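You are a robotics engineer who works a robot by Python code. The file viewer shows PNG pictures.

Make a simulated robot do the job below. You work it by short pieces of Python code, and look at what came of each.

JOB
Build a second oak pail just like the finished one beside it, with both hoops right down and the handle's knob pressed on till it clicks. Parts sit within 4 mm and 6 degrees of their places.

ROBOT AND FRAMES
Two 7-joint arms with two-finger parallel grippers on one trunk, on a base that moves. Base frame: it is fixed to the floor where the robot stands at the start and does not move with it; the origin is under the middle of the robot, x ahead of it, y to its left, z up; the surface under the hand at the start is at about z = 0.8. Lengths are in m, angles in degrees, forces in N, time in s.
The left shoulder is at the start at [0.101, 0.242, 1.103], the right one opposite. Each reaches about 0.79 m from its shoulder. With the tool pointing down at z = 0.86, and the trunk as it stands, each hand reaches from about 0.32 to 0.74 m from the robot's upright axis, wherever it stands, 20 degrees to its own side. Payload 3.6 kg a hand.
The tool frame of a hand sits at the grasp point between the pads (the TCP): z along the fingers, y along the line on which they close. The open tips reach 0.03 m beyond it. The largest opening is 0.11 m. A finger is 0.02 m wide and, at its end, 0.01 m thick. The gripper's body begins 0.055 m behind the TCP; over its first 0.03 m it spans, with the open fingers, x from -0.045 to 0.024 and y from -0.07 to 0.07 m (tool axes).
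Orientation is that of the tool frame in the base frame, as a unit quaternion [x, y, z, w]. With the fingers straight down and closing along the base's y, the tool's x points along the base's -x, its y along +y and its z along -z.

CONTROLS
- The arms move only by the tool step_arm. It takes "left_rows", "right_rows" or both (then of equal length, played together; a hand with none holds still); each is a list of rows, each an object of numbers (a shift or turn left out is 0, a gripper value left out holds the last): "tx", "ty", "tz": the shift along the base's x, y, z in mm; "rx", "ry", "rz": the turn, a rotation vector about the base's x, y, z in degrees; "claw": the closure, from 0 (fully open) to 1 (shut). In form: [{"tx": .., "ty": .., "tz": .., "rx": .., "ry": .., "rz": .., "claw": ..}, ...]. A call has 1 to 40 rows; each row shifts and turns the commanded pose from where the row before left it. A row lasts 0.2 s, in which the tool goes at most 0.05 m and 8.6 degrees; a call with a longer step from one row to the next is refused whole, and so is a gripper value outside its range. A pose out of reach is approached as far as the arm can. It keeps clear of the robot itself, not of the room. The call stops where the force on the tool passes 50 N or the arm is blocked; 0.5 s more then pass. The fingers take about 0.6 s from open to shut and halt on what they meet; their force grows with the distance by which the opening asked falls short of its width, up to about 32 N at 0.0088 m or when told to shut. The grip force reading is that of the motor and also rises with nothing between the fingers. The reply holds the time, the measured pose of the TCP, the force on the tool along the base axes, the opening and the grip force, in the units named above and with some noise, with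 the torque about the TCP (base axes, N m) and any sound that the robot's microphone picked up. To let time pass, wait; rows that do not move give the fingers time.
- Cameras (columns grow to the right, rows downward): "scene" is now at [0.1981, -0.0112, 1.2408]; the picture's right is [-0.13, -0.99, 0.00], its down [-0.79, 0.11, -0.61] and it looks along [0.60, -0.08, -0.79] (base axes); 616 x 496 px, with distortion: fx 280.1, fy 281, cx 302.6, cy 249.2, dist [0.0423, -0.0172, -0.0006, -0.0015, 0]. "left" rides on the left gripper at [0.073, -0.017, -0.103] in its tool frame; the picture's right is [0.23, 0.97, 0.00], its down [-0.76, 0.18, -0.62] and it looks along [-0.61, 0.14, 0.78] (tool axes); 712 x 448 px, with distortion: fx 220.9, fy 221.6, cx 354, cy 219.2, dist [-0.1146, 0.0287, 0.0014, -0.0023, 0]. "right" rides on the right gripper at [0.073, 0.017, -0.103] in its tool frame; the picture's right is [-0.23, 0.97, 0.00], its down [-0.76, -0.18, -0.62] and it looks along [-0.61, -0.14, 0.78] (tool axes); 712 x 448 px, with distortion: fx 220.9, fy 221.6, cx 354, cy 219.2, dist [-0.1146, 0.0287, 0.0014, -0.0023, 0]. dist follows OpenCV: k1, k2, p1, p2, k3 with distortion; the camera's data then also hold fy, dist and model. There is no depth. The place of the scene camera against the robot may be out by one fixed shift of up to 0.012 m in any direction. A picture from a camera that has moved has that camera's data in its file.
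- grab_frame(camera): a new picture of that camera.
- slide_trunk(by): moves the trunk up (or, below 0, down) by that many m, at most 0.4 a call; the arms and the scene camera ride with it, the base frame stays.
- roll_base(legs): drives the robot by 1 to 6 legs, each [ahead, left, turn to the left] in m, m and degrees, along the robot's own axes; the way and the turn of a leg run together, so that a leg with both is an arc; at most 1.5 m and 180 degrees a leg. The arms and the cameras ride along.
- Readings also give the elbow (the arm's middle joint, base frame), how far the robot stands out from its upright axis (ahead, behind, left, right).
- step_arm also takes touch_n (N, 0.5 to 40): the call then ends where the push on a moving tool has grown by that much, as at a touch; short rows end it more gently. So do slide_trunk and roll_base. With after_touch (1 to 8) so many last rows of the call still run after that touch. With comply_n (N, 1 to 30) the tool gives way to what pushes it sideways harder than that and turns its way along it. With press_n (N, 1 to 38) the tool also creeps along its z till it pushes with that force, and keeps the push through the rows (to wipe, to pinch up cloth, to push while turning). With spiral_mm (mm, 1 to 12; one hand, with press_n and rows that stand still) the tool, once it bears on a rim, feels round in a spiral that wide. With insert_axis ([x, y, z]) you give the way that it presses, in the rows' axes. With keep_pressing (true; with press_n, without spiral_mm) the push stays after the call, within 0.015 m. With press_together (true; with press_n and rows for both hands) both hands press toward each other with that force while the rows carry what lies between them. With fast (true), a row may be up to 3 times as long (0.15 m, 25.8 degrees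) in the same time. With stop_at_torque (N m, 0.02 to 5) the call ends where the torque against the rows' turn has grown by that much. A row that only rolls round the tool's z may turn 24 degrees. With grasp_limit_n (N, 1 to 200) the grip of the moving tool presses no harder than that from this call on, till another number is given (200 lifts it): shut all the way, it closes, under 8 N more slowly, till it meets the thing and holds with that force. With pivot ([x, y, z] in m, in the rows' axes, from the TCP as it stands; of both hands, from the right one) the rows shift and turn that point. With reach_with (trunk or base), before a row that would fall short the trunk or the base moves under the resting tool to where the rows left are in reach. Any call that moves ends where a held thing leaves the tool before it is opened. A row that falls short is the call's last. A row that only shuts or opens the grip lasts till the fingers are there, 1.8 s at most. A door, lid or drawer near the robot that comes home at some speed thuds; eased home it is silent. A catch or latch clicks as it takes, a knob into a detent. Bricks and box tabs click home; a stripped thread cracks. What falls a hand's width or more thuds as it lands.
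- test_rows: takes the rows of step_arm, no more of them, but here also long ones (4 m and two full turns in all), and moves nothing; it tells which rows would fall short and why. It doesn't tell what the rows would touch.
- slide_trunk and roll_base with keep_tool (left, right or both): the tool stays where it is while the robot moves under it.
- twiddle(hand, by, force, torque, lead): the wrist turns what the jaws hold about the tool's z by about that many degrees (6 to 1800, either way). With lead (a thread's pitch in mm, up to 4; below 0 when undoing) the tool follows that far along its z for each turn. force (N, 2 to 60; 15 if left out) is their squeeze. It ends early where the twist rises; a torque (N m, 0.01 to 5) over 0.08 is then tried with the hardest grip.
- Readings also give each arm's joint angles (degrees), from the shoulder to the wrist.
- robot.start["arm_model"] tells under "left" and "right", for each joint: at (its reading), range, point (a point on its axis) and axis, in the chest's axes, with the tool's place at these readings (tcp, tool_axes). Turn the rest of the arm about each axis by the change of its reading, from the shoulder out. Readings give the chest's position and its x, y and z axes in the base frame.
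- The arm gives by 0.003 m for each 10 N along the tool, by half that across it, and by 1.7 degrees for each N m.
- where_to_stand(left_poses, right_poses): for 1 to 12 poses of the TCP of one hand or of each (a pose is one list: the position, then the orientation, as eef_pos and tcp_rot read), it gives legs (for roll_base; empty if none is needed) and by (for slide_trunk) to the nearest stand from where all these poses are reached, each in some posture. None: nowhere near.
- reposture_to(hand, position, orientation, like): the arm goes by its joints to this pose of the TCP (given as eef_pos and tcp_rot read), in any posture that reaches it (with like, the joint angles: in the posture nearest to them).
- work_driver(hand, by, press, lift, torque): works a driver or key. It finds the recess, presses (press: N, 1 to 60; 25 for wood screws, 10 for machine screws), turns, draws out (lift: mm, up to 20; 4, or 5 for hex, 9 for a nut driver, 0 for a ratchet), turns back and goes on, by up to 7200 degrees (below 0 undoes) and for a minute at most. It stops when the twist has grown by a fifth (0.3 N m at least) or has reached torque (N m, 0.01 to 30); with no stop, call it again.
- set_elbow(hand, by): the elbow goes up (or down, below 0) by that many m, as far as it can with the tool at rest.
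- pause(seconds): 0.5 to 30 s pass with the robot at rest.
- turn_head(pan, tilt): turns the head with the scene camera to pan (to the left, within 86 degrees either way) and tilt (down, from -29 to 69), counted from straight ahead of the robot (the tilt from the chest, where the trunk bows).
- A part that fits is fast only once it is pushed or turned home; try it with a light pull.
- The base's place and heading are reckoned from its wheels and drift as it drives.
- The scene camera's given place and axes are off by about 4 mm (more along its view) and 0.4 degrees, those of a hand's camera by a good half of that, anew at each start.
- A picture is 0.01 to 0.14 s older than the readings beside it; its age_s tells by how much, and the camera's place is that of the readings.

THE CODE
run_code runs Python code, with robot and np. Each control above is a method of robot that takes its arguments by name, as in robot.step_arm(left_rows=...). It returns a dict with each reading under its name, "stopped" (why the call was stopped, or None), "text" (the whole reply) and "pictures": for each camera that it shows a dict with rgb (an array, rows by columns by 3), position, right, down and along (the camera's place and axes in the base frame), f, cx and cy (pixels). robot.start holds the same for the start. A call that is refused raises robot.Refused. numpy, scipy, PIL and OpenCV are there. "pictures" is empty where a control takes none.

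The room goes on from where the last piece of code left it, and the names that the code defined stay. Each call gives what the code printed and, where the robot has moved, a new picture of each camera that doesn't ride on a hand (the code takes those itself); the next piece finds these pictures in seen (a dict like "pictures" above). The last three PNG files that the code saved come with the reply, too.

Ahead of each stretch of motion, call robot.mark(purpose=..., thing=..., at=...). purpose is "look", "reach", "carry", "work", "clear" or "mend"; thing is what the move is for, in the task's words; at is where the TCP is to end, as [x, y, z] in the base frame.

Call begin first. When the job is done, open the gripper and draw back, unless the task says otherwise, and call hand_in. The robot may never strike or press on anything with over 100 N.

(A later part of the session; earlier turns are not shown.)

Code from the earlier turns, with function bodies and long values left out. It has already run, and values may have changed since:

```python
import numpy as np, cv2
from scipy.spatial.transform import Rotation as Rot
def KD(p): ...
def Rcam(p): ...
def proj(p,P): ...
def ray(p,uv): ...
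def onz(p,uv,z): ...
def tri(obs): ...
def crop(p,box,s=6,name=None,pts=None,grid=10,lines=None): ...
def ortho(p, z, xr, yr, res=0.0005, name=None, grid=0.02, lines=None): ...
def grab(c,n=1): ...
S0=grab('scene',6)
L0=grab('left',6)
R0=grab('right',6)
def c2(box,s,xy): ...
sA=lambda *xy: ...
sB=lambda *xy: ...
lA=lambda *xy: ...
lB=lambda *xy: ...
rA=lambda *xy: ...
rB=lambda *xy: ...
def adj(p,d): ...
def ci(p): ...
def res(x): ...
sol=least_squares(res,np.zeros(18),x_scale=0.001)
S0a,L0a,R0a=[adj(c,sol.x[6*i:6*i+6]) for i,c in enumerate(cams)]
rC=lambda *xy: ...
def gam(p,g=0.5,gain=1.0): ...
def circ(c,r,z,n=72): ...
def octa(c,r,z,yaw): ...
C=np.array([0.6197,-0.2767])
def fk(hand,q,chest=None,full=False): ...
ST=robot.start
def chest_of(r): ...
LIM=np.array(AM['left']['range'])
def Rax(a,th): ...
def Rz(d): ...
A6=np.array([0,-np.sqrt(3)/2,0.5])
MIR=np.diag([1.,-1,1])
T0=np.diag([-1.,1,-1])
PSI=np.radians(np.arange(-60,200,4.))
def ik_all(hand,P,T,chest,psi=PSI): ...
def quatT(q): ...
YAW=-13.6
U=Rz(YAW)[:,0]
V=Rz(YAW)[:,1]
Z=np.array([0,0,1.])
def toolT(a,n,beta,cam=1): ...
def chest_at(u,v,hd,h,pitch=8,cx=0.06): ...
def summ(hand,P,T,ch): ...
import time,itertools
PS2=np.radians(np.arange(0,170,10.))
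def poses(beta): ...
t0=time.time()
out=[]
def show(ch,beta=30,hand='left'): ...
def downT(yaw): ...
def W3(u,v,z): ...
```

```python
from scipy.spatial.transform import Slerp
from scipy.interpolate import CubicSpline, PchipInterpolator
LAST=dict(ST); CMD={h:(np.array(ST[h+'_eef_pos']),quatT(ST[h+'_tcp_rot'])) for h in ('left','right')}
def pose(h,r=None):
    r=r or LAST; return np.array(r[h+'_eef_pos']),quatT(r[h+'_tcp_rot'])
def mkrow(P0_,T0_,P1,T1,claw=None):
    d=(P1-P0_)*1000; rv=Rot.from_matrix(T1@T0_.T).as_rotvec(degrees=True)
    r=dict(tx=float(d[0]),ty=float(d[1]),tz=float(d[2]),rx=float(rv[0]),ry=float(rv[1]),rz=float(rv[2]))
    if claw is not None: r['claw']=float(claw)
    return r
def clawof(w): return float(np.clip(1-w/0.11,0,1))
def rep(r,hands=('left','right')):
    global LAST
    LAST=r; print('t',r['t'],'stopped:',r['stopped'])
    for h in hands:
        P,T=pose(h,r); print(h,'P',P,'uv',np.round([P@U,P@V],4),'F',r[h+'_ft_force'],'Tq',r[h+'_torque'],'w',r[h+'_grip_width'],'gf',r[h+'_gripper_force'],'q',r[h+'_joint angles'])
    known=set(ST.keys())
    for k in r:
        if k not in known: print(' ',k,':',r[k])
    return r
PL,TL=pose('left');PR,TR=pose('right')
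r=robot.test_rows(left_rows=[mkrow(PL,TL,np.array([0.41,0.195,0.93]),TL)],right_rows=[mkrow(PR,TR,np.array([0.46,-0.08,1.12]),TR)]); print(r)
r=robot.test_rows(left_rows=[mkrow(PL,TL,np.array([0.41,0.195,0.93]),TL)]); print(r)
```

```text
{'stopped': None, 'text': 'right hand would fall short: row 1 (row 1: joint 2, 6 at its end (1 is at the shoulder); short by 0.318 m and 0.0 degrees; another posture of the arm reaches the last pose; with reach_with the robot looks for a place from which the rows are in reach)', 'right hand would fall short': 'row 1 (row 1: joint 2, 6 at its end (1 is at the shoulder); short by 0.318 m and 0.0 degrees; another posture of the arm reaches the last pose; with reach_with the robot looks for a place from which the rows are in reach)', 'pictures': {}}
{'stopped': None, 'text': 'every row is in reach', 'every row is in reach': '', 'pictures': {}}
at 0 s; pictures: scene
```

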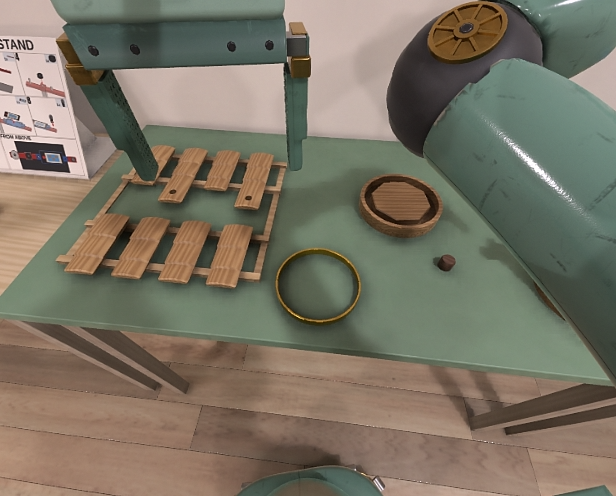

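```python
def path_fn(P0_,T0_,wps):
    """wps: list of (P,T or None). returns f(s)->(P,T), s in 0..1, and the length in 'rows'"""
    Ps=[np.array(P0_,float)];Ts=[T0_]
    for w in wps:
        Ps.append(np.array(w[0],float)); Ts.append(Ts[-1] if w[1] is None else w[1])
    d=[max(np.linalg.norm(Ps[i+1]-Ps[i])/0.045,np.degrees(Rot.from_matrix(Ts[i+1]@Ts[i].T).magnitude())/8.0,1e-3) for i in range(len(wps))]
    s=np.r_[0,np.cumsum(d)]; L=s[-1]; s=s/L
    A=np.c_[U,V,Z]
    fp=PchipInterpolator(s,np.array(Ps)@A); fr=Slerp(s,Rot.from_matrix(np.array(Ts)))
    return (lambda t:(A@fp(t),fr(float(np.clip(t,0,1))).as_matrix())),L
def profile(n,ramp=2.5):
    k=np.arange(n)+0.5; v=np.minimum(1,np.minimum(k/ramp+0.15,(n-k)/ramp+0.05)); return np.cumsum(v)/v.sum()
def rows_for(f,n,claw=None,claw_at=0):
    P,T=f(0.); rows=[]
    for i,s in enumerate(profile(n)):
        P1,T1=f(s); rows.append(mkrow(P,T,P1,T1,claw if i>=claw_at else None)); P,T=P1,T1
    return rows
def rows_ok(rows,lim=1.0):
    return all(np.linalg.norm([r['tx'],r['ty'],r['tz']])<=49*lim and np.linalg.norm([r['rx'],r['ry'],r['rz']])<=8.5 for r in rows)
def plan(h,wps,w=None,n=None,speed=1.0,start=None,claw_at=0):
    P,T=start or pose(h); f,L=path_fn(P,T,wps); cl=None if w is None else clawof(w)
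    m=n or max(1,int(np.ceil(L)))
    while True:
        rows=rows_for(f,m,cl,claw_at)
        if rows_ok(rows,speed): return rows
        m+=1
ZR=lambda **k: dict(tx=0,ty=0,tz=0,rx=0,ry=0,rz=0,**k)
def pad(rows,n,front=0): return [ZR() for i in range(front)]+rows+[ZR() for i in range(n-len(rows)-front)]
VIEWS=[]
def snap(cs=('scene','left','right'),n=4):
    d={c:grab(c,n) for c in cs}; d['r']=LAST; VIEWS.append(d); return d
VIEWS.append(dict(scene=S0,left=L0,right=R0,r=ST))
tgt=np.array([0.60,0.193,0.97])
rows=plan('left',[(tgt,downT(180))],w=0.07)
print(len(rows),robot.test_rows(left_rows=rows)['text'])
print(summ('right',[0.45,-0.07,1.12],downT(175),chest_of(ST)))
if 'every' in robot.test_rows(left_rows=rows)['text']:
    robot.mark(purpose='reach',thing='long stave',at=list(tgt))
    r=rep(robot.step_arm(left_rows=rows)); print(r['text'])
    v1=snap(); crop(v1['left'],(100,0,612,300),2.5,'a.png',grid=20)
```

```text
8 every row is in reach
 | m32 psi116[84,156] [ 138   23  -95   97  -96  116 -140]     | --                                                         
t 2.6 stopped: None
left P [0.5994 0.1927 0.9714] uv [0.5373 0.3282] F [0.2, -0.3, 0.3] Tq [0.02, -0.01, 0.03] w 0.0699 gf 0.1 q [117.3, 31.1, -102.2, 78.1, 136.7, -106.6, 79.4]
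right P [ 0.4036 -0.402   1.0892] uv [ 0.4868 -0.2958] F [0.1, 0.2, 0.1] Tq [-0.01, 0.03, -0.01] w 0.1101 gf 0.1 q [110.6, -23.4, 63.7, 111.8, 8.6, 151.2, 23.2]
  left joints allow a turn about the tool's z of : [280.0, -120.0]
t: 2.6
left_eef_pos: [0.5994, 0.1927, 0.9714]
left_tcp_rot: [-0.001, 1.0, 0.0, 0.0]
left_ft_force: [0.2, -0.3, 0.3]
left_torque: [0.02, -0.01, 0.03]
left_grip_width: 0.0699
left_gripper_force: 0.1
left_joint angles: [117.3, 31.1, -102.2, 78.1, 136.7, -106.6, 79.4]
left_elbow: [0.3725, 0.3777, 1.166]
right_eef_pos: [0.4036, -0.402, 1.0892]
right_tcp_rot: [0.0, 1.0, 0.0, -0.001]
right_ft_force: [0.1, 0.2, 0.1]
right_torque: [-0.01, 0.03, -0.01]
right_grip_width: 0.1101
right_gripper_force: 0.1
right_joint angles: [110.6, -23.4, 63.7, 111.8, 8.6, 151.2, 23.2]
right_elbow: [0.3936, -0.1407, 1.1572]
left joints allow a turn about the tool's z of: [280.0, -120.0]
trunk travel left (down, up): [-0.221, 0.542]
robot x, y, heading: [-0.0025, -0.0007, -0.0]
stands out: [0.651, 0.27, 0.451, 0.472]
chest position: [0.0831, -0.0006, 1.1076]
chest axes: [[0.9737, 0.0, -0.228], [0.0, 1.0, 0.0], [0.228, 0.0, 0.9737]]
head pan, tilt: [-7.8, 52.6]
at 3 s; pictures: scene, a.png
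```

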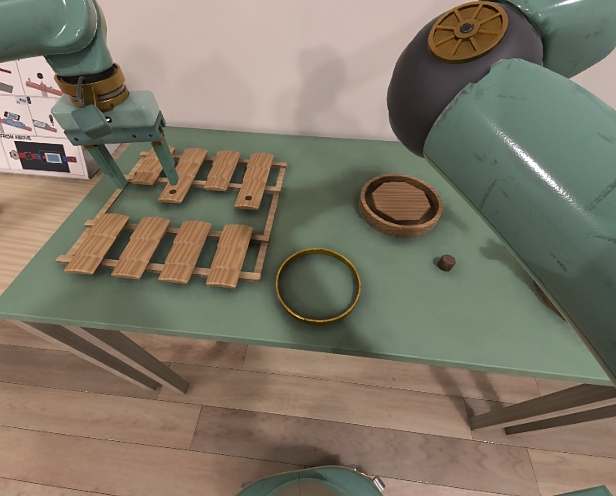

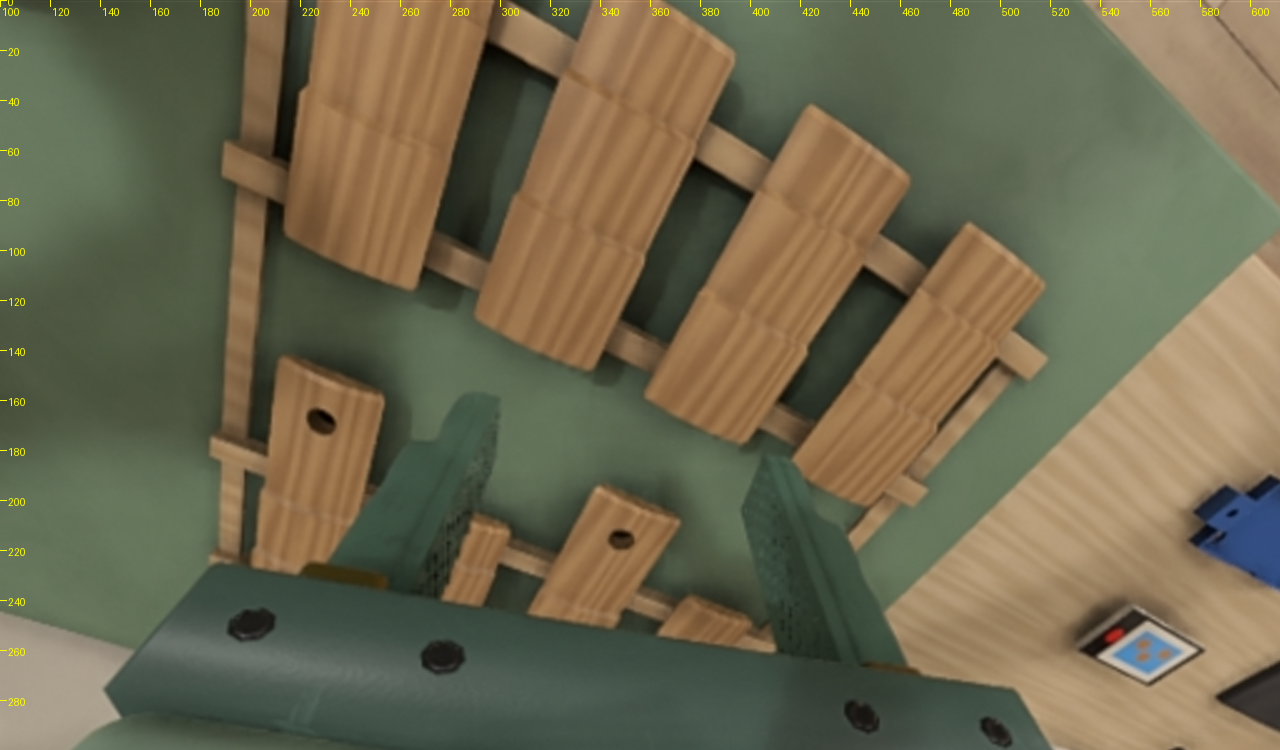

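```python
ch=chest_of(LAST); q0=np.array(LAST['right_joint angles'])
for tg in ([0.46,-0.10,1.12],):
    o,m=ik_all('right',tg,downT(175),ch)
    for b in (0,1):
        for i in range(0,len(PSI),3):
            if m[b,i]>0: print(b,round(np.degrees(PSI[i])),np.round(o[b,i]),round(m[b,i]))
    q1=o[0,m[0].argmax()]
    for s in np.linspace(0,1,9):
        P,T,pts,_=fk('right',q0+(q1-q0)*s,ch,True); print(P,T[:,2],pts[3],pts[5])
for h in ('left','right'):
    for v in VIEWS:
        P,T=pose(h,v['r']); p=v[h]; print(h,T.T@(p['position']-P),Rcam(p)@T)
```

```text
0 84 [ 115.   24.  -66.   98. -142.  157. -163.] 7
0 96 [ 124.   27.  -78.   98. -119.  137. -150.] 22
0 108 [ 134.   28.  -91.   98. -103.  123. -145.] 27
0 120 [ 144.   27. -104.   98.  -90.  111. -144.] 26
0 132 [ 153.   24. -116.   98.  -77.  101. -145.] 17
0 144 [ 161.   19. -127.   98.  -65.   93. -148.] 9
0 156 [ 168.   13. -137.   98.  -53.   86. -154.] 2
1 108 [ 134.   28.  -91.   98.  162. -123.  120.] 2
1 120 [ 144.   27. -104.   98.  162. -111.  108.] 2
[ 0.404  -0.4029  1.0903] [ 0.0001  0.0003 -1.    ] [ 0.3944 -0.1424  1.1546] [ 0.404  -0.403   1.2803]
[ 0.3221 -0.4286  1.2005] [-0.1192 -0.2846 -0.9513] [ 0.3961 -0.1698  1.1832] [ 0.3447 -0.3746  1.3812]
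[ 0.2265 -0.3959  1.2883] [-0.3124 -0.4265 -0.8489] [ 0.3932 -0.1952  1.2089] [ 0.2858 -0.3148  1.4496]
[ 0.1481 -0.3106  1.3374] [-0.5126 -0.3938 -0.763 ] [ 0.3873 -0.2195  1.2307] [ 0.2455 -0.2358  1.4824]
[ 0.1158 -0.1966  1.3418] [-0.6325 -0.2241 -0.7415] [ 0.3798 -0.2436  1.2481] [ 0.236  -0.1541  1.4828]
[ 0.145  -0.0892  1.3075] [-0.6118 -0.0103 -0.791 ] [ 0.3713 -0.269   1.2613] [ 0.2612 -0.0873  1.4579]
[ 0.2304 -0.0243  1.2488] [-0.4514  0.139  -0.8815] [ 0.3616 -0.2965  1.2702] [ 0.316  -0.0507  1.4163]
[ 0.3471 -0.0263  1.182 ] [-0.2154  0.1471 -0.9654] [ 0.35   -0.3266  1.2752] [ 0.3878 -0.0542  1.3655]
[ 0.4601 -0.1     1.1203] [ 0.0004  0.0001 -1.    ] [ 0.3358 -0.3592  1.2761] [ 0.4599 -0.1     1.3103]
left [ 0.075  -0.0178 -0.1039] [[ 0.228   0.9737  0.    ]
 [-0.7611  0.1783 -0.6237]
 [-0.6072  0.1422  0.7817]]
left [ 0.0727 -0.0164 -0.1023] [[ 0.2258  0.9742 -0.    ]
 [-0.7617  0.1765 -0.6235]
 [-0.6074  0.1408  0.7818]]
right [ 0.0711  0.0177 -0.1042] [[-0.2267  0.974   0.0009]
 [-0.7622 -0.1768 -0.6227]
 [-0.6064 -0.1418  0.7824]]
right [ 0.0712  0.0177 -0.1042] [[-0.2266  0.974   0.0007]
 [-0.7614 -0.1767 -0.6237]
 [-0.6073 -0.1418  0.7817]]
at 3 s; pictures: none, as the robot has not moved
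```

```python
def best_q(hand,P,T,b,ch=None):
    o,m=ik_all(hand,P,T,ch or chest_of(LAST)); i=m[b].argmax(); return o[b,i],m[b,i]
tg=[0.48,-0.14,1.12]; T=downT(175)
q1,mg=best_q('right',tg,T,0); print(q1,mg)
robot.mark(purpose='reach',thing='long stave',at=tg)
try:
    r=rep(robot.reposture_to(hand='right',position=tg,orientation=list(Rot.from_matrix(T).as_quat()),like=[float(a) for a in q1]))
except robot.Refused as e: print('refused',e)
```

```text
[ 147.0212   30.2747 -110.7164   96.6569  -88.2854  109.6063 -150.9282] 21.07177721113075
refused it found no way there; nothing moved
at 3 s; pictures: scene
```

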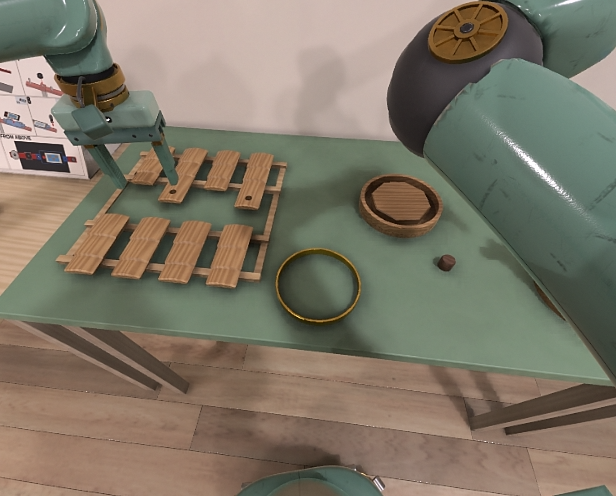

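```python
def swing(hand,q0,q1,ch):
    Ps=np.array([fk(hand,q0+(q1-q0)*s,ch)[0] for s in np.linspace(0,1,9)])
    d=Ps[-1]-Ps[0]; t=np.clip((Ps-Ps[0])@d/(d@d),0,1)
    return np.linalg.norm(Ps-Ps[0]-t[:,None]*d,axis=1).max(), min(Ps[0,2],Ps[-1,2])-Ps[:,2].min()
out=[]
for x in (0.48,0.54,0.6,0.64):
  for y in (-0.3,-0.2,-0.12):
    for z in (1.04,1.12):
      for tilt in (0,20):
        T=Rot.from_euler('y',-tilt,degrees=True).as_matrix()@downT(175)
        r=ik_all('right',[x,y,z],T,ch)
        if r is None: continue
        o,m=r
        for i in range(20,48,4):
            if m[0,i]>5:
                dv,sk=swing('right',q0,o[0,i],ch); out.append((round(dv,3),round(sk,3),x,y,z,tilt,round(np.degrees(PSI[i])),np.round(o[0,i]),round(m[0,i])))
out.sort(key=lambda a:a[0])
for o in out[:25]: print(*o)
```

```text
0.223 0.0 0.64 -0.3 1.04 20 36 [ 83.  29. -28.  82. 158. 157. 140.] 6
0.327 0.0 0.54 -0.3 1.04 0 68 [ 101.   48.  -63.   92. -157.  155.  162.] 7
0.328 0.0 0.48 -0.12 1.12 20 84 [ 114.   30.  -64.  111. -150.  148. -156.] 14
0.338 0.0 0.48 -0.12 1.04 20 84 [ 105.   33.  -69.  119. -149.  136. -144.] 15
0.344 0.0 0.48 -0.12 1.04 0 84 [ 107.   30.  -72.  104. -135.  139. -153.] 19
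0.35 0.0 0.48 -0.2 1.12 20 84 [ 120.   46.  -72.  115. -134.  133. -155.] 17
0.353 0.0 0.48 -0.2 1.04 0 84 [ 111.   44.  -76.  108. -129.  135. -159.] 13
0.353 0.0 0.48 -0.2 1.04 20 84 [ 109.   50.  -73.  123. -138.  124. -146.] 21
0.362 0.0 0.54 -0.12 1.12 20 84 [ 115.   28.  -69.   98. -148.  138. -160.] 12
0.367 0.0 0.54 -0.12 1.04 20 84 [ 106.   31.  -72.  106. -148.  128. -149.] 16
0.368 0.0 0.54 -0.12 1.04 0 84 [ 109.   26.  -75.   88. -138.  138. -164.] 8
0.369 0.0 0.48 -0.12 1.12 20 100 [ 128.   34.  -81.  111. -125.  123. -140.] 32
0.373 0.0 0.54 -0.2 1.04 20 84 [ 110.   45.  -76.  110. -138.  120. -152.] 20
0.374 0.0 0.48 -0.12 1.12 0 100 [ 129.   29.  -86.   95. -113.  131. -153.] 19
0.378 0.0 0.54 -0.2 1.12 20 84 [ 120.   42.  -75.  102. -136.  129. -161.] 11
0.379 0.0 0.48 -0.12 1.04 20 100 [ 121.   36.  -87.  119. -128.  113. -129.] 25
0.381 0.0 0.48 -0.3 1.04 20 84 [ 124.   68.  -91.  123. -125.  109. -155.] 17
0.387 0.0 0.48 -0.12 1.04 0 100 [ 121.   32.  -90.  104. -112.  118. -142.] 30
0.387 0.0 0.54 -0.3 1.04 20 84 [ 119.   60.  -88.  109. -127.  108. -160.] 12
0.392 0.0 0.48 -0.2 1.12 0 100 [ 137.   41.  -97.   99. -107.  126. -161.] 11
0.392 0.0 0.6 -0.2 1.04 20 84 [ 110.   39.  -79.   95. -138.  115. -159.] 13
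0.392 0.0 0.6 -0.12 1.04 20 84 [ 107.   27.  -75.   90. -146.  121. -155.] 17
0.392 0.0 0.6 -0.12 1.12 20 84 [ 116.   23.  -72.   82. -146.  131. -165.] 7
0.394 0.0 0.48 -0.2 1.12 20 100 [ 139.   48.  -95.  115. -114.  112. -144.] 28
0.396 0.0 0.6 -0.2 1.12 0 84 [ 121.   26.  -80.   64. -143.  148.  166.] 6
at 3 s; pictures: none, as the robot has not moved
```

```python
def fk_batch(hand,Q,ch):
    Q=np.radians(np.atleast_2d(Q)); n=len(Q)
    Ru=Rot.from_euler('YXZ',np.c_[-Q[:,0],Q[:,1],Q[:,2]]).as_matrix()
    S=np.array([0.0193,0.2418,0]); E=S+Ru@np.array([0.0293,0,-0.3119]); Rf=Ru@Rax([0,-1,0],Q[:,3]); W=E+Rf@np.array([-0.0293,0,-0.288])
    T=Rf@Rax([0,0,1],Q[:,4])@Rax(A6,Q[:,5])@Rax([0,0,1],Q[:,6])@T0; P=W+0.19*T[:,:,2]
    if hand=='right': E=E@MIR;W=W@MIR;P=P@MIR;T=MIR@T@MIR
    cp,cR=ch
    return cp+P@cR.T,cR@T,cp+E@cR.T,cp+W@cR.T
def seg(qa,qb):
    P,T,E,W=fk_batch('right',qa+np.linspace(0,1,11)[:,None]*(qb-qa),ch)
    d=P[-1]-P[0]; t=np.clip((P-P[0])@d/(d@d+1e-9),0,1); dev=np.linalg.norm(P-P[0]-t[:,None]*d,axis=1).max()
    L=np.linalg.norm(np.diff(P,axis=0),axis=1).sum(); rot=Rot.from_matrix(T[1:]@np.transpose(T[:-1],(0,2,1))).magnitude().sum()
    head=np.array([0.13,0,1.26]); hd=min(np.linalg.norm(P-head,axis=1).min(),np.linalg.norm(W-head,axis=1).min(),np.linalg.norm((P+W)/2-head,axis=1).min())
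    return dev,min(P[0,2],P[-1,2])-P[:,2].min(),L,rot,hd,P[:,2].min(),E[:,2].min(),W[:,2].min()
tg=[0.46,-0.08,1.12]; T=downT(170); o,m=ik_all('right',tg,T,ch); q1=o[0,40]; print(q1,m[0,40])
def cost(qm):
    c=0
    for a in (seg(q0,qm),seg(qm,q1)):
        c+=a[2]+0.12*a[3]+30*(max(0,a[0]-0.16)+max(0,a[1]-0.03)+max(0,0.28-a[4])+max(0,1.07-a[5])+max(0,0.93-a[6])+max(0,1.08-a[7]))
    return c+0.0003*(np.abs(qm-q0).max()+np.abs(qm-q1).max())
from scipy.optimize import differential_evolution
t0=time.time(); s=differential_evolution(cost,[(l+8,h-8) for l,h in LIM],maxiter=60,popsize=14,seed=1,polish=False,tol=1e-3); qm=s.x
print(time.time()-t0,s.fun,np.round(qm)); print(np.round(seg(q0,qm),3),np.round(seg(qm,q1),3)); print(fk_batch('right',qm,ch))
```

```text
[ 126.1831   23.8991  -80.9018   96.2884 -115.2376  132.9419 -141.6603] 30.339693415107604
2.947373151779175 1.0293773076346258 [  77.   49.  -16.  135.  -87.  155. -126.]
[0.159 0.    0.47  0.983 0.29  1.09  1.036 1.261] [0.026 0.    0.292 0.714 0.28  1.112 1.036 1.261]
(array([[ 0.229 , -0.2445,  1.1118]]), array([[[-0.8081,  0.187 , -0.5586],
        [ 0.0429,  0.9644,  0.2609],
        [ 0.5875,  0.1869, -0.7874]]]), array([[ 0.3034, -0.4725,  1.0356]]), array([[ 0.3351, -0.2941,  1.2614]]))
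at 3 s; pictures: none, as the robot has not moved
```

```python
def minx(qa,qb):
    P,T,E,W=fk_batch('right',qa+np.linspace(0,1,11)[:,None]*(qb-qa),ch); S=np.array([0.102,-0.242,1.103])
    d=E-S; t=np.clip(((P-S)*d).sum(1)/(d*d).sum(1),0,1)
    return P[:,0].min(),np.linalg.norm(P-S-t[:,None]*d,axis=1).min()
print(minx(q0,qm),minx(qm,q1))
cands=[]
for xm,dm in ((0.26,0.15),(0.32,0.2)):
    def cost2(qm):
        return cost(qm)+sum(30*(max(0,xm-a)+max(0,dm-b)) for a,b in (minx(q0,qm),minx(qm,q1)))
    for seed in (1,2):
        s=differential_evolution(cost2,[(l+6,h-6) for l,h in LIM],maxiter=120,popsize=14,seed=seed,polish=False,tol=1e-3); x=s.x; cands.append(x)
        print(xm,round(s.fun,3),np.round(x),np.round(seg(q0,x),3),np.round(seg(x,q1),3)); P,T_,E,W=fk_batch('right',x,ch); print('   ',P,T_[0,:,2],E,W)
```

```text
(np.float64(0.17181836273869827), np.float64(0.0884249028438975)) (np.float64(0.22895317714165225), np.float64(0.09770782773607956))
0.26 1.104 [  61.   23.  -14.  107.  -90.  158. -102.] [0.16  0.    0.447 1.695 0.306 1.09  0.932 1.154] [0.061 0.009 0.226 1.42  0.281 1.111 0.932 1.154]
    [[ 0.3289 -0.197   1.1207]] [-0.9023  0.3932 -0.1771] [[ 0.337  -0.3583  0.9316]] [[ 0.5004 -0.2717  1.1544]]
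0.26 1.108 [  62.   23.  -14.  107.  -88.  158. -110.] [0.159 0.    0.443 1.712 0.31  1.09  0.933 1.154] [0.062 0.008 0.229 1.42  0.28  1.112 0.933 1.154]
    [[ 0.3312 -0.2015  1.1246]] [-0.9055  0.3941 -0.1574] [[ 0.337  -0.3596  0.9325]] [[ 0.5032 -0.2764  1.1545]]
0.32 1.195 [ 65.   9. -20.  85. -83. 158. -87.] [0.15  0.    0.46  2.086 0.329 1.09  0.932 1.098] [0.082 0.006 0.211 1.858 0.28  1.114 0.932 1.098]
    [[ 0.4013 -0.1528  1.1393]] [-0.9494  0.229   0.2152] [[ 0.3612 -0.2832  0.9322]] [[ 0.5816 -0.1963  1.0985]]
0.32 1.195 [ 64.   8. -19.  85. -85. 158. -93.] [0.15  0.    0.462 2.096 0.328 1.09  0.93  1.097] [0.082 0.006 0.208 1.833 0.28  1.114 0.93  1.097]
    [[ 0.4019 -0.1481  1.1374]] [-0.9469  0.2413  0.2128] [[ 0.3607 -0.2789  0.9305]] [[ 0.5818 -0.194   1.0969]]
at 3 s; pictures: none, as the robot has not moved
```

```python
def elb(qa,qb):
    P,T,E,W=fk_batch('right',qa+np.linspace(0,1,11)[:,None]*(qb-qa),ch); k=np.array([0.39,-0.44,0.98])
    return min(np.linalg.norm(E-k,axis=1).min(),np.linalg.norm((E+W)/2-k,axis=1).min())
def cost3(qm): return cost(qm)+sum(30*(max(0,0.27-a)+max(0,0.16-b)) for a,b in (minx(q0,qm),minx(qm,q1)))+30*(max(0,0.15-elb(q0,qm))+max(0,0.15-elb(qm,q1)))
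s=differential_evolution(cost3,[(l+8,h-8) for l,h in LIM],maxiter=150,popsize=14,seed=3,polish=False,tol=1e-3); qm=s.x
P,T_,E,W=fk_batch('right',qm,ch); print(s.fun,np.round(qm),P,E,np.round(seg(q0,qm),3),np.round(seg(qm,q1),3))
def repost(h,P,T,like):
    return rep(robot.reposture_to(hand=h,position=[float(a) for a in P],orientation=[float(a) for a in Rot.from_matrix(T).as_quat()],like=[float(a) for a in like]),(h,))
robot.mark(purpose='reach',thing='long stave',at=tg)
try:
    if s.fun<1.4:
        r=repost('right',P[0],T_[0],qm)
        if not r['stopped']: r=repost('right',tg,downT(170),q1)
except robot.Refused as e: print('refused',e)
```

```text
1.161397306850706 [  64.    8.  -10.   96. -104.  156. -105.] [[ 0.3851 -0.1286  1.1329]] [[ 0.3605 -0.2788  0.9302]] [0.16  0.    0.492 1.987 0.297 1.09  0.93  1.147] [0.075 0.004 0.188 1.521 0.28  1.116 0.93  1.147]
t 8.1 stopped: None
right P [ 0.3855 -0.1281  1.1332] uv [ 0.4048 -0.0339] F [0.3, 0.0, -0.1] Tq [0.0, 0.02, 0.01] w 0.1101 gf 0.0 q [124.8, 41.4, -112.9, 95.6, -31.3, 120.7, -148.7]
t 10.3 stopped: None
right P [ 0.4595 -0.0803  1.1205] uv [0.4655 0.03  ] F [-0.3, 0.1, 0.1] Tq [0.0, -0.01, -0.01] w 0.1101 gf 0.0 q [127.3, 24.1, -82.1, 96.3, -113.6, 131.8, -141.2]
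at 10 s; pictures: scene
```

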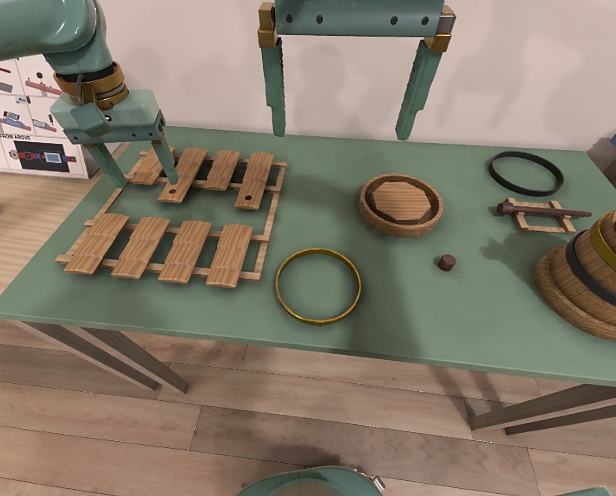

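```python
v2=snap(n=6)
crop(v2['scene'],(470,135,616,345),6,'a.png')
crop(v2['right'],(0,0,712,300),2,'b.png',grid=20)
crop(v2['scene'],(20,20,200,200),6,'c.png')
for h in ('left','right'):
    for v in VIEWS:
        P,T=pose(h,v['r']); p=v[h]; Pf,Tf=fk(h,v['r'][h+'_joint angles'],chest_of(v['r'])); print(h,T.T@(p['position']-P),Tf.T@(p['position']-Pf),P-Pf)
print(v2['scene']['position'],S0['position'])
```

```text
left [ 0.075  -0.0178 -0.1039] [ 0.0736 -0.0168 -0.1032] [ 0.0015  0.001  -0.0007]
left [ 0.0727 -0.0164 -0.1023] [ 0.0723 -0.0162 -0.1013] [ 0.0005  0.0002 -0.0009]
left [ 0.0728 -0.0164 -0.1022] [ 0.0727 -0.0166 -0.1   ] [-0.0001 -0.0003 -0.0023]
right [ 0.0711  0.0177 -0.1042] [ 0.0714  0.0184 -0.1033] [-0.0004  0.0007 -0.001 ]
right [ 0.0712  0.0177 -0.1042] [ 0.0714  0.0186 -0.1032] [-0.0004  0.0009 -0.0011]
right [ 0.0719  0.0171 -0.1027] [ 0.0732  0.0165 -0.1016] [-0.0012 -0.0003 -0.001 ]
[ 0.1989 -0.0112  1.2398] [ 0.1981 -0.0112  1.2408]
at 10 s; pictures: a.png, b.png, c.png
```

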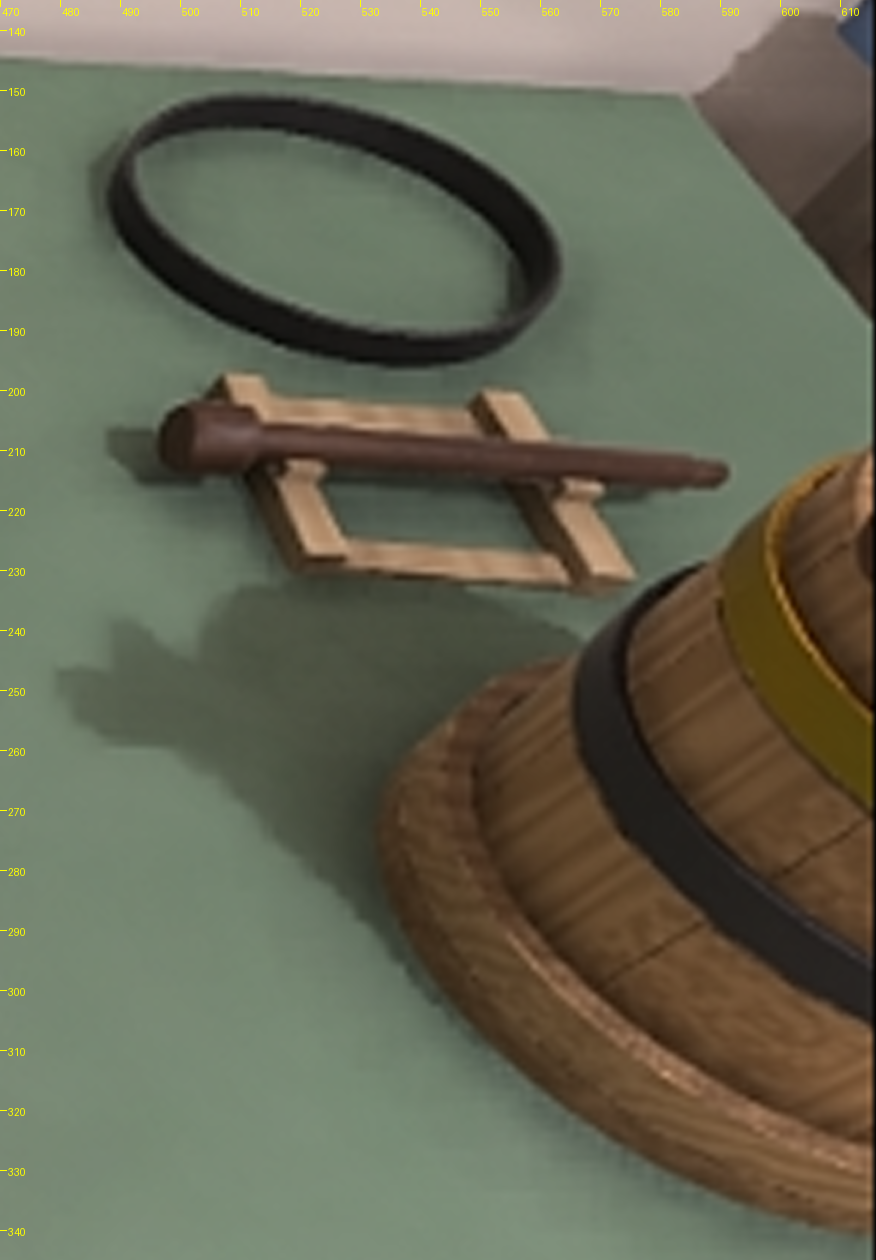

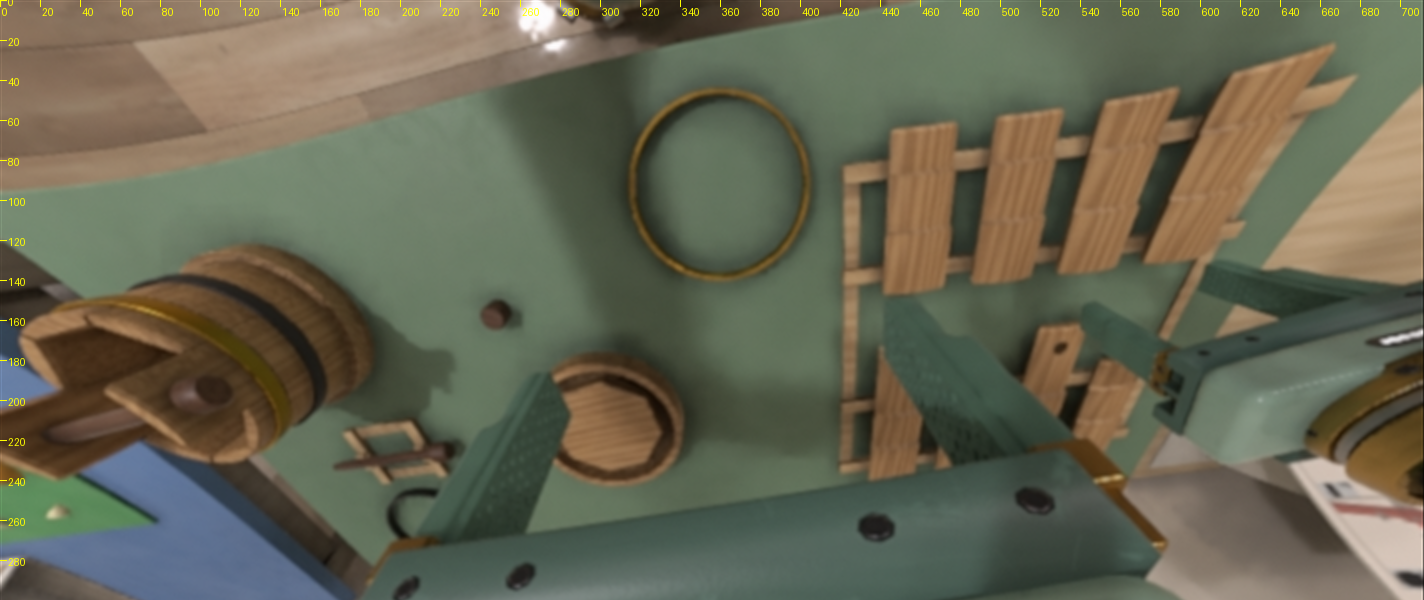

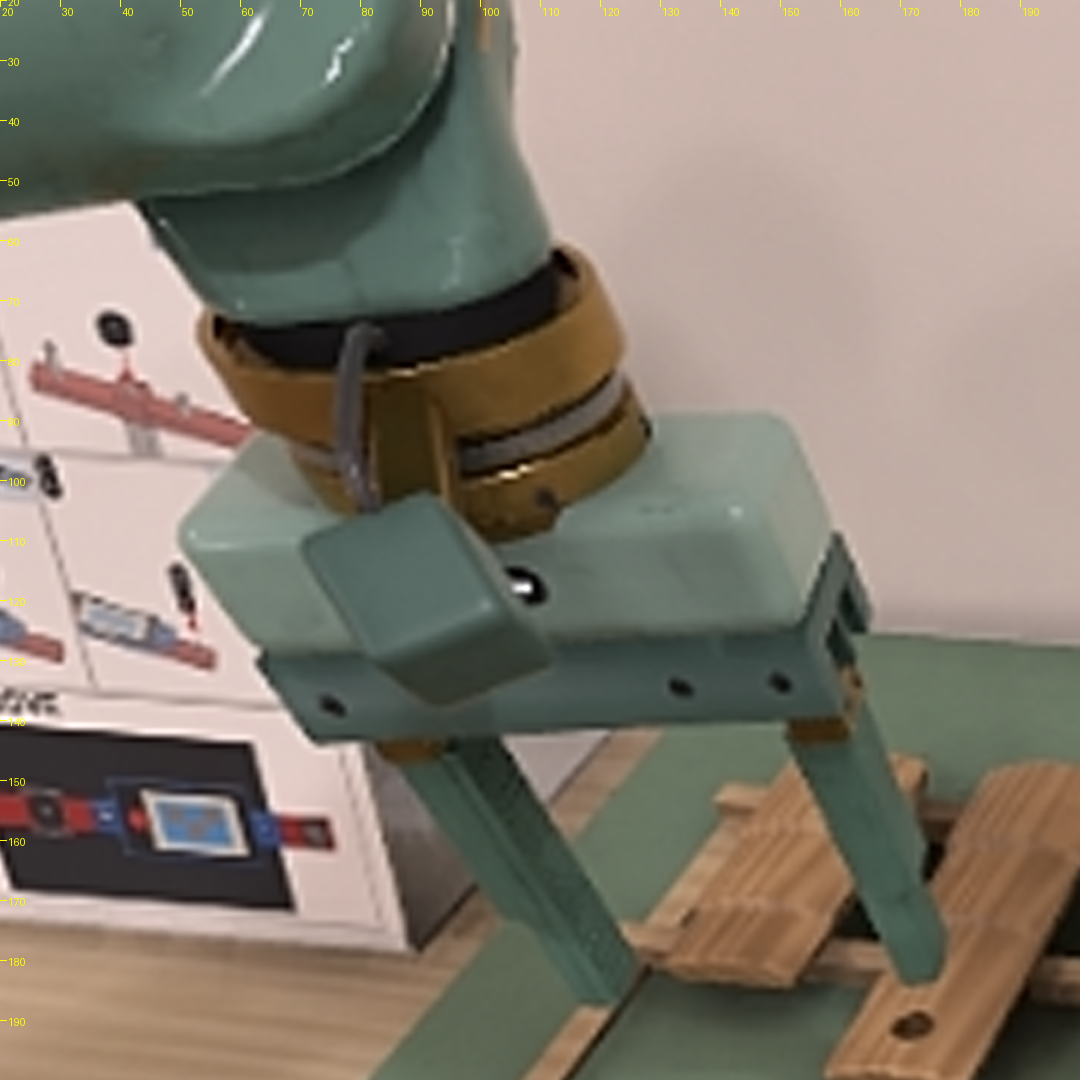

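```python
S2a=adj(v2['scene'],sol.x[:6]); UV=np.c_[U,V,Z]
print(onz(S2a,[(488,167),(515,151),(563.5,178),(538,190.5)],0.818)@UV, onz(S2a,[(499,208),(591,213.5)],0.826)@UV)
robot.mark(purpose='reach',thing='long stave',at=list(W3(0.712,0.204,0.97)))
r=rep(robot.roll_base(legs=[[0.115,-0.002,-13.6]])); print(r['robot x, y, heading'],r['chest position'],r['head pan, tilt'])
v3=snap(n=6)
crop(v3['left'],(100,0,612,300),2.5,'a.png',grid=20)
crop(v3['right'],(0,0,712,300),2,'b.png',grid=20)
```

```text
[[ 0.8204 -0.3499  0.818 ]
 [ 0.8955 -0.4364  0.818 ]
 [ 0.7944 -0.51    0.818 ]
 [ 0.743  -0.4349  0.818 ]] [[ 0.6676 -0.3253  0.826 ]
 [ 0.6702 -0.5045  0.826 ]]
t 12.8 stopped: None
left P [0.7398 0.0257 0.9713] uv [0.713  0.1989] F [-0.4, 0.1, 0.2] Tq [0.0, 0.04, 0.07] w 0.0699 gf 0.0 q [117.3, 31.2, -101.8, 78.3, 136.7, -107.0, 79.8]
right P [ 0.5388 -0.2044  1.1203] uv [ 0.5718 -0.072 ] F [-0.6, 0.4, -0.1] Tq [0.0, -0.04, 0.02] w 0.1101 gf 0.0 q [127.4, 24.0, -82.1, 96.2, -113.5, 131.7, -141.2]
[0.1076, -0.0156, -13.8] [0.1923, -0.0363, 1.1072] [-7.8, 52.6]
at 13 s; pictures: scene, a.png, b.png
```

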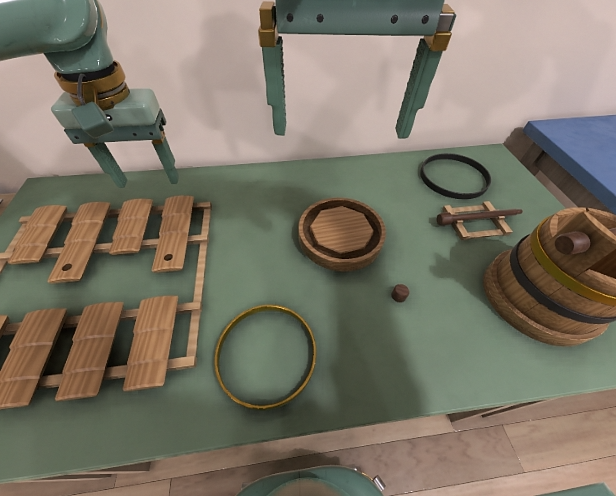

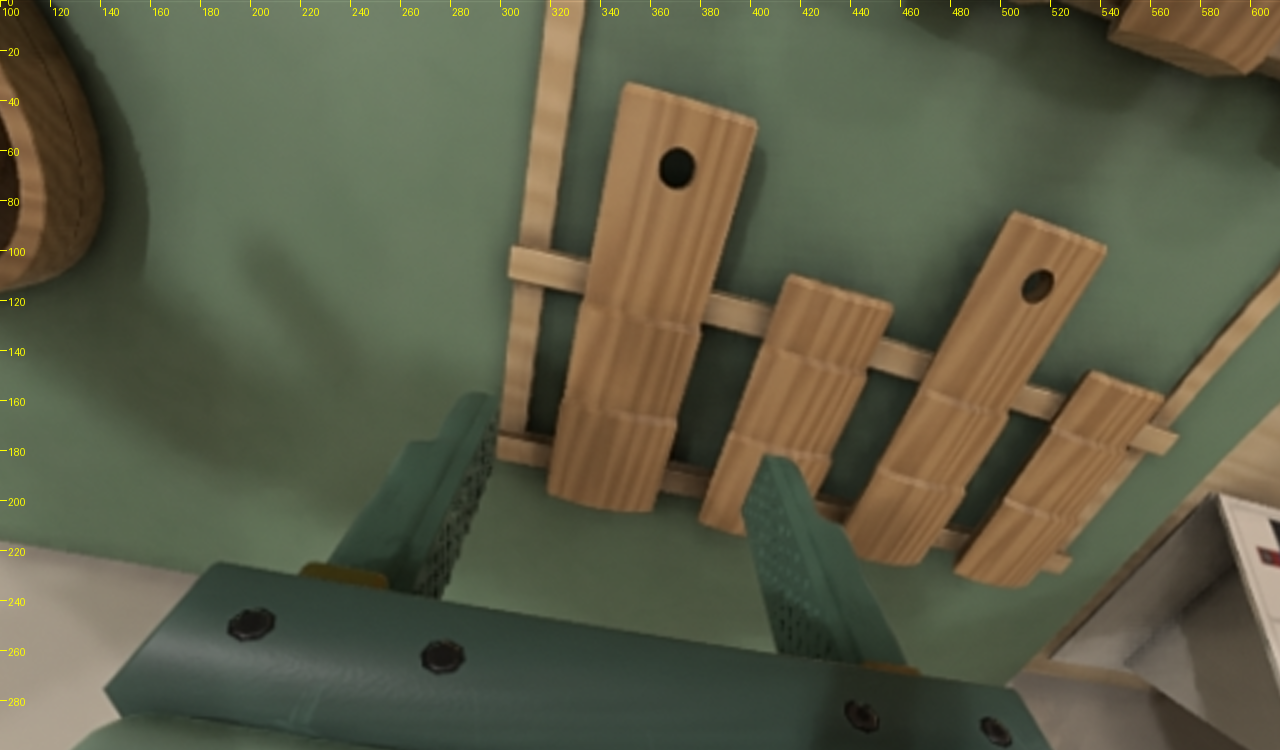

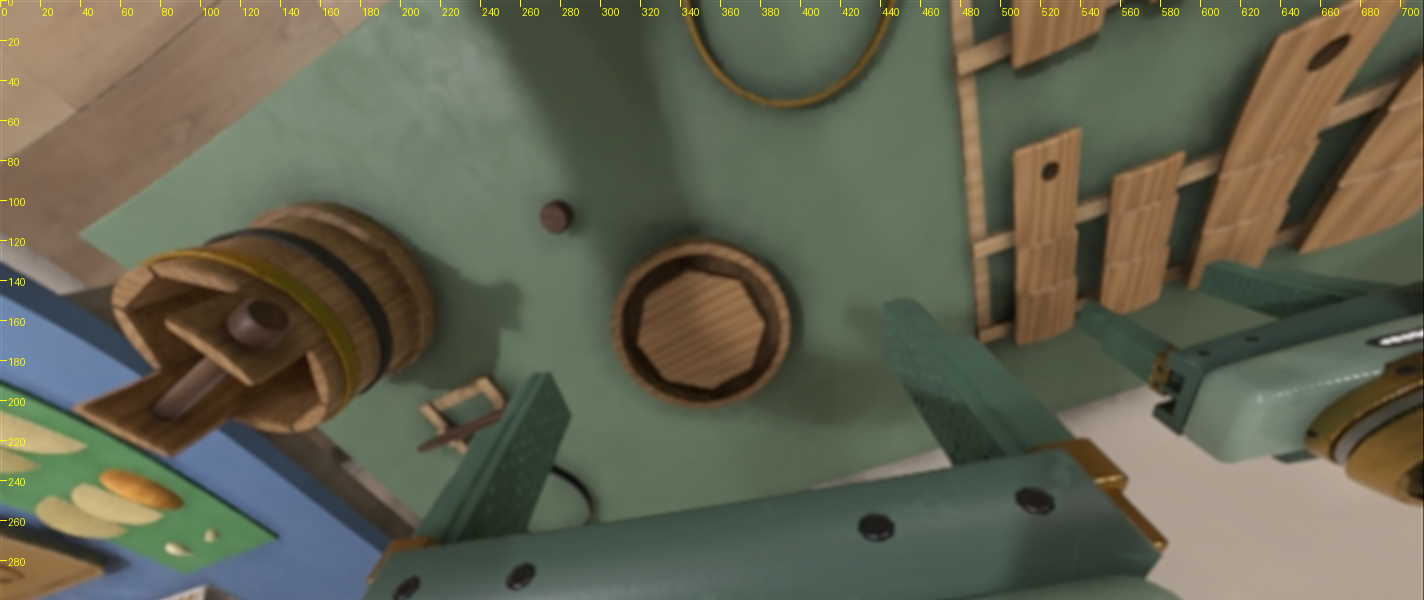

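```python
from scipy.ndimage import map_coordinates, gaussian_filter1d
MOUNT={'left':(np.array([0.073,-0.017,-0.103]),np.array([[0.228,0.9737,0],[-0.7611,0.1783,-0.6236],[-0.6073,0.1422,0.7817]])),
       'right':(np.array([0.073,0.017,-0.103]),np.array([[-0.228,0.9737,0],[-0.7611,-0.1783,-0.6236],[-0.6073,-0.1422,0.7817]]))}
def handcam(h,p,r,d=np.zeros(6)):
    P,T=pose(h,r); q=dict(p); m,Rm=MOUNT[h]; Rm=Rm@Rot.from_rotvec(d[3:]).as_matrix().T
    q['position']=P+T@(m+d[:3]); q['right'],q['down'],q['along']=Rm@T.T; return q
def finger_lines(h,r):
    P,T=pose(h,r); w=r[h+'_grip_width']/2; L=[]
    for s in (1,-1):
        L.append(P+np.array([[0.01,s*w,-0.05],[0.01,s*w,0.03],[-0.01,s*w,0.03],[-0.01,s*w,-0.05]])@T.T)
        L.append(P+np.array([[0.01,s*w,0.03],[0.01,s*(w+0.01),0.03],[0.01,s*(w+0.01),0.0]])@T.T)
    return [dens(l) for l in L]
def dens(L,n=6):
    L=np.array(L); return np.vstack([L[i]+(L[i+1]-L[i])*np.linspace(0,1,n,endpoint=False)[:,None] for i in range(len(L)-1)]+[L[-1:]])
crop(gam(handcam('left',v3['left'],v3['r']),0.7),(210,130,480,280),5,'a.png',lines=finger_lines('left',v3['r']))
crop(gam(handcam('right',v3['right'],v3['r']),0.7),(190,130,550,290),4,'b.png',lines=finger_lines('right',v3['r']))
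crop(gam(v3['left'],0.7),(500,0,712,120),6,'c.png')
```

```text
at 13 s; pictures: a.png, b.png, c.png
```

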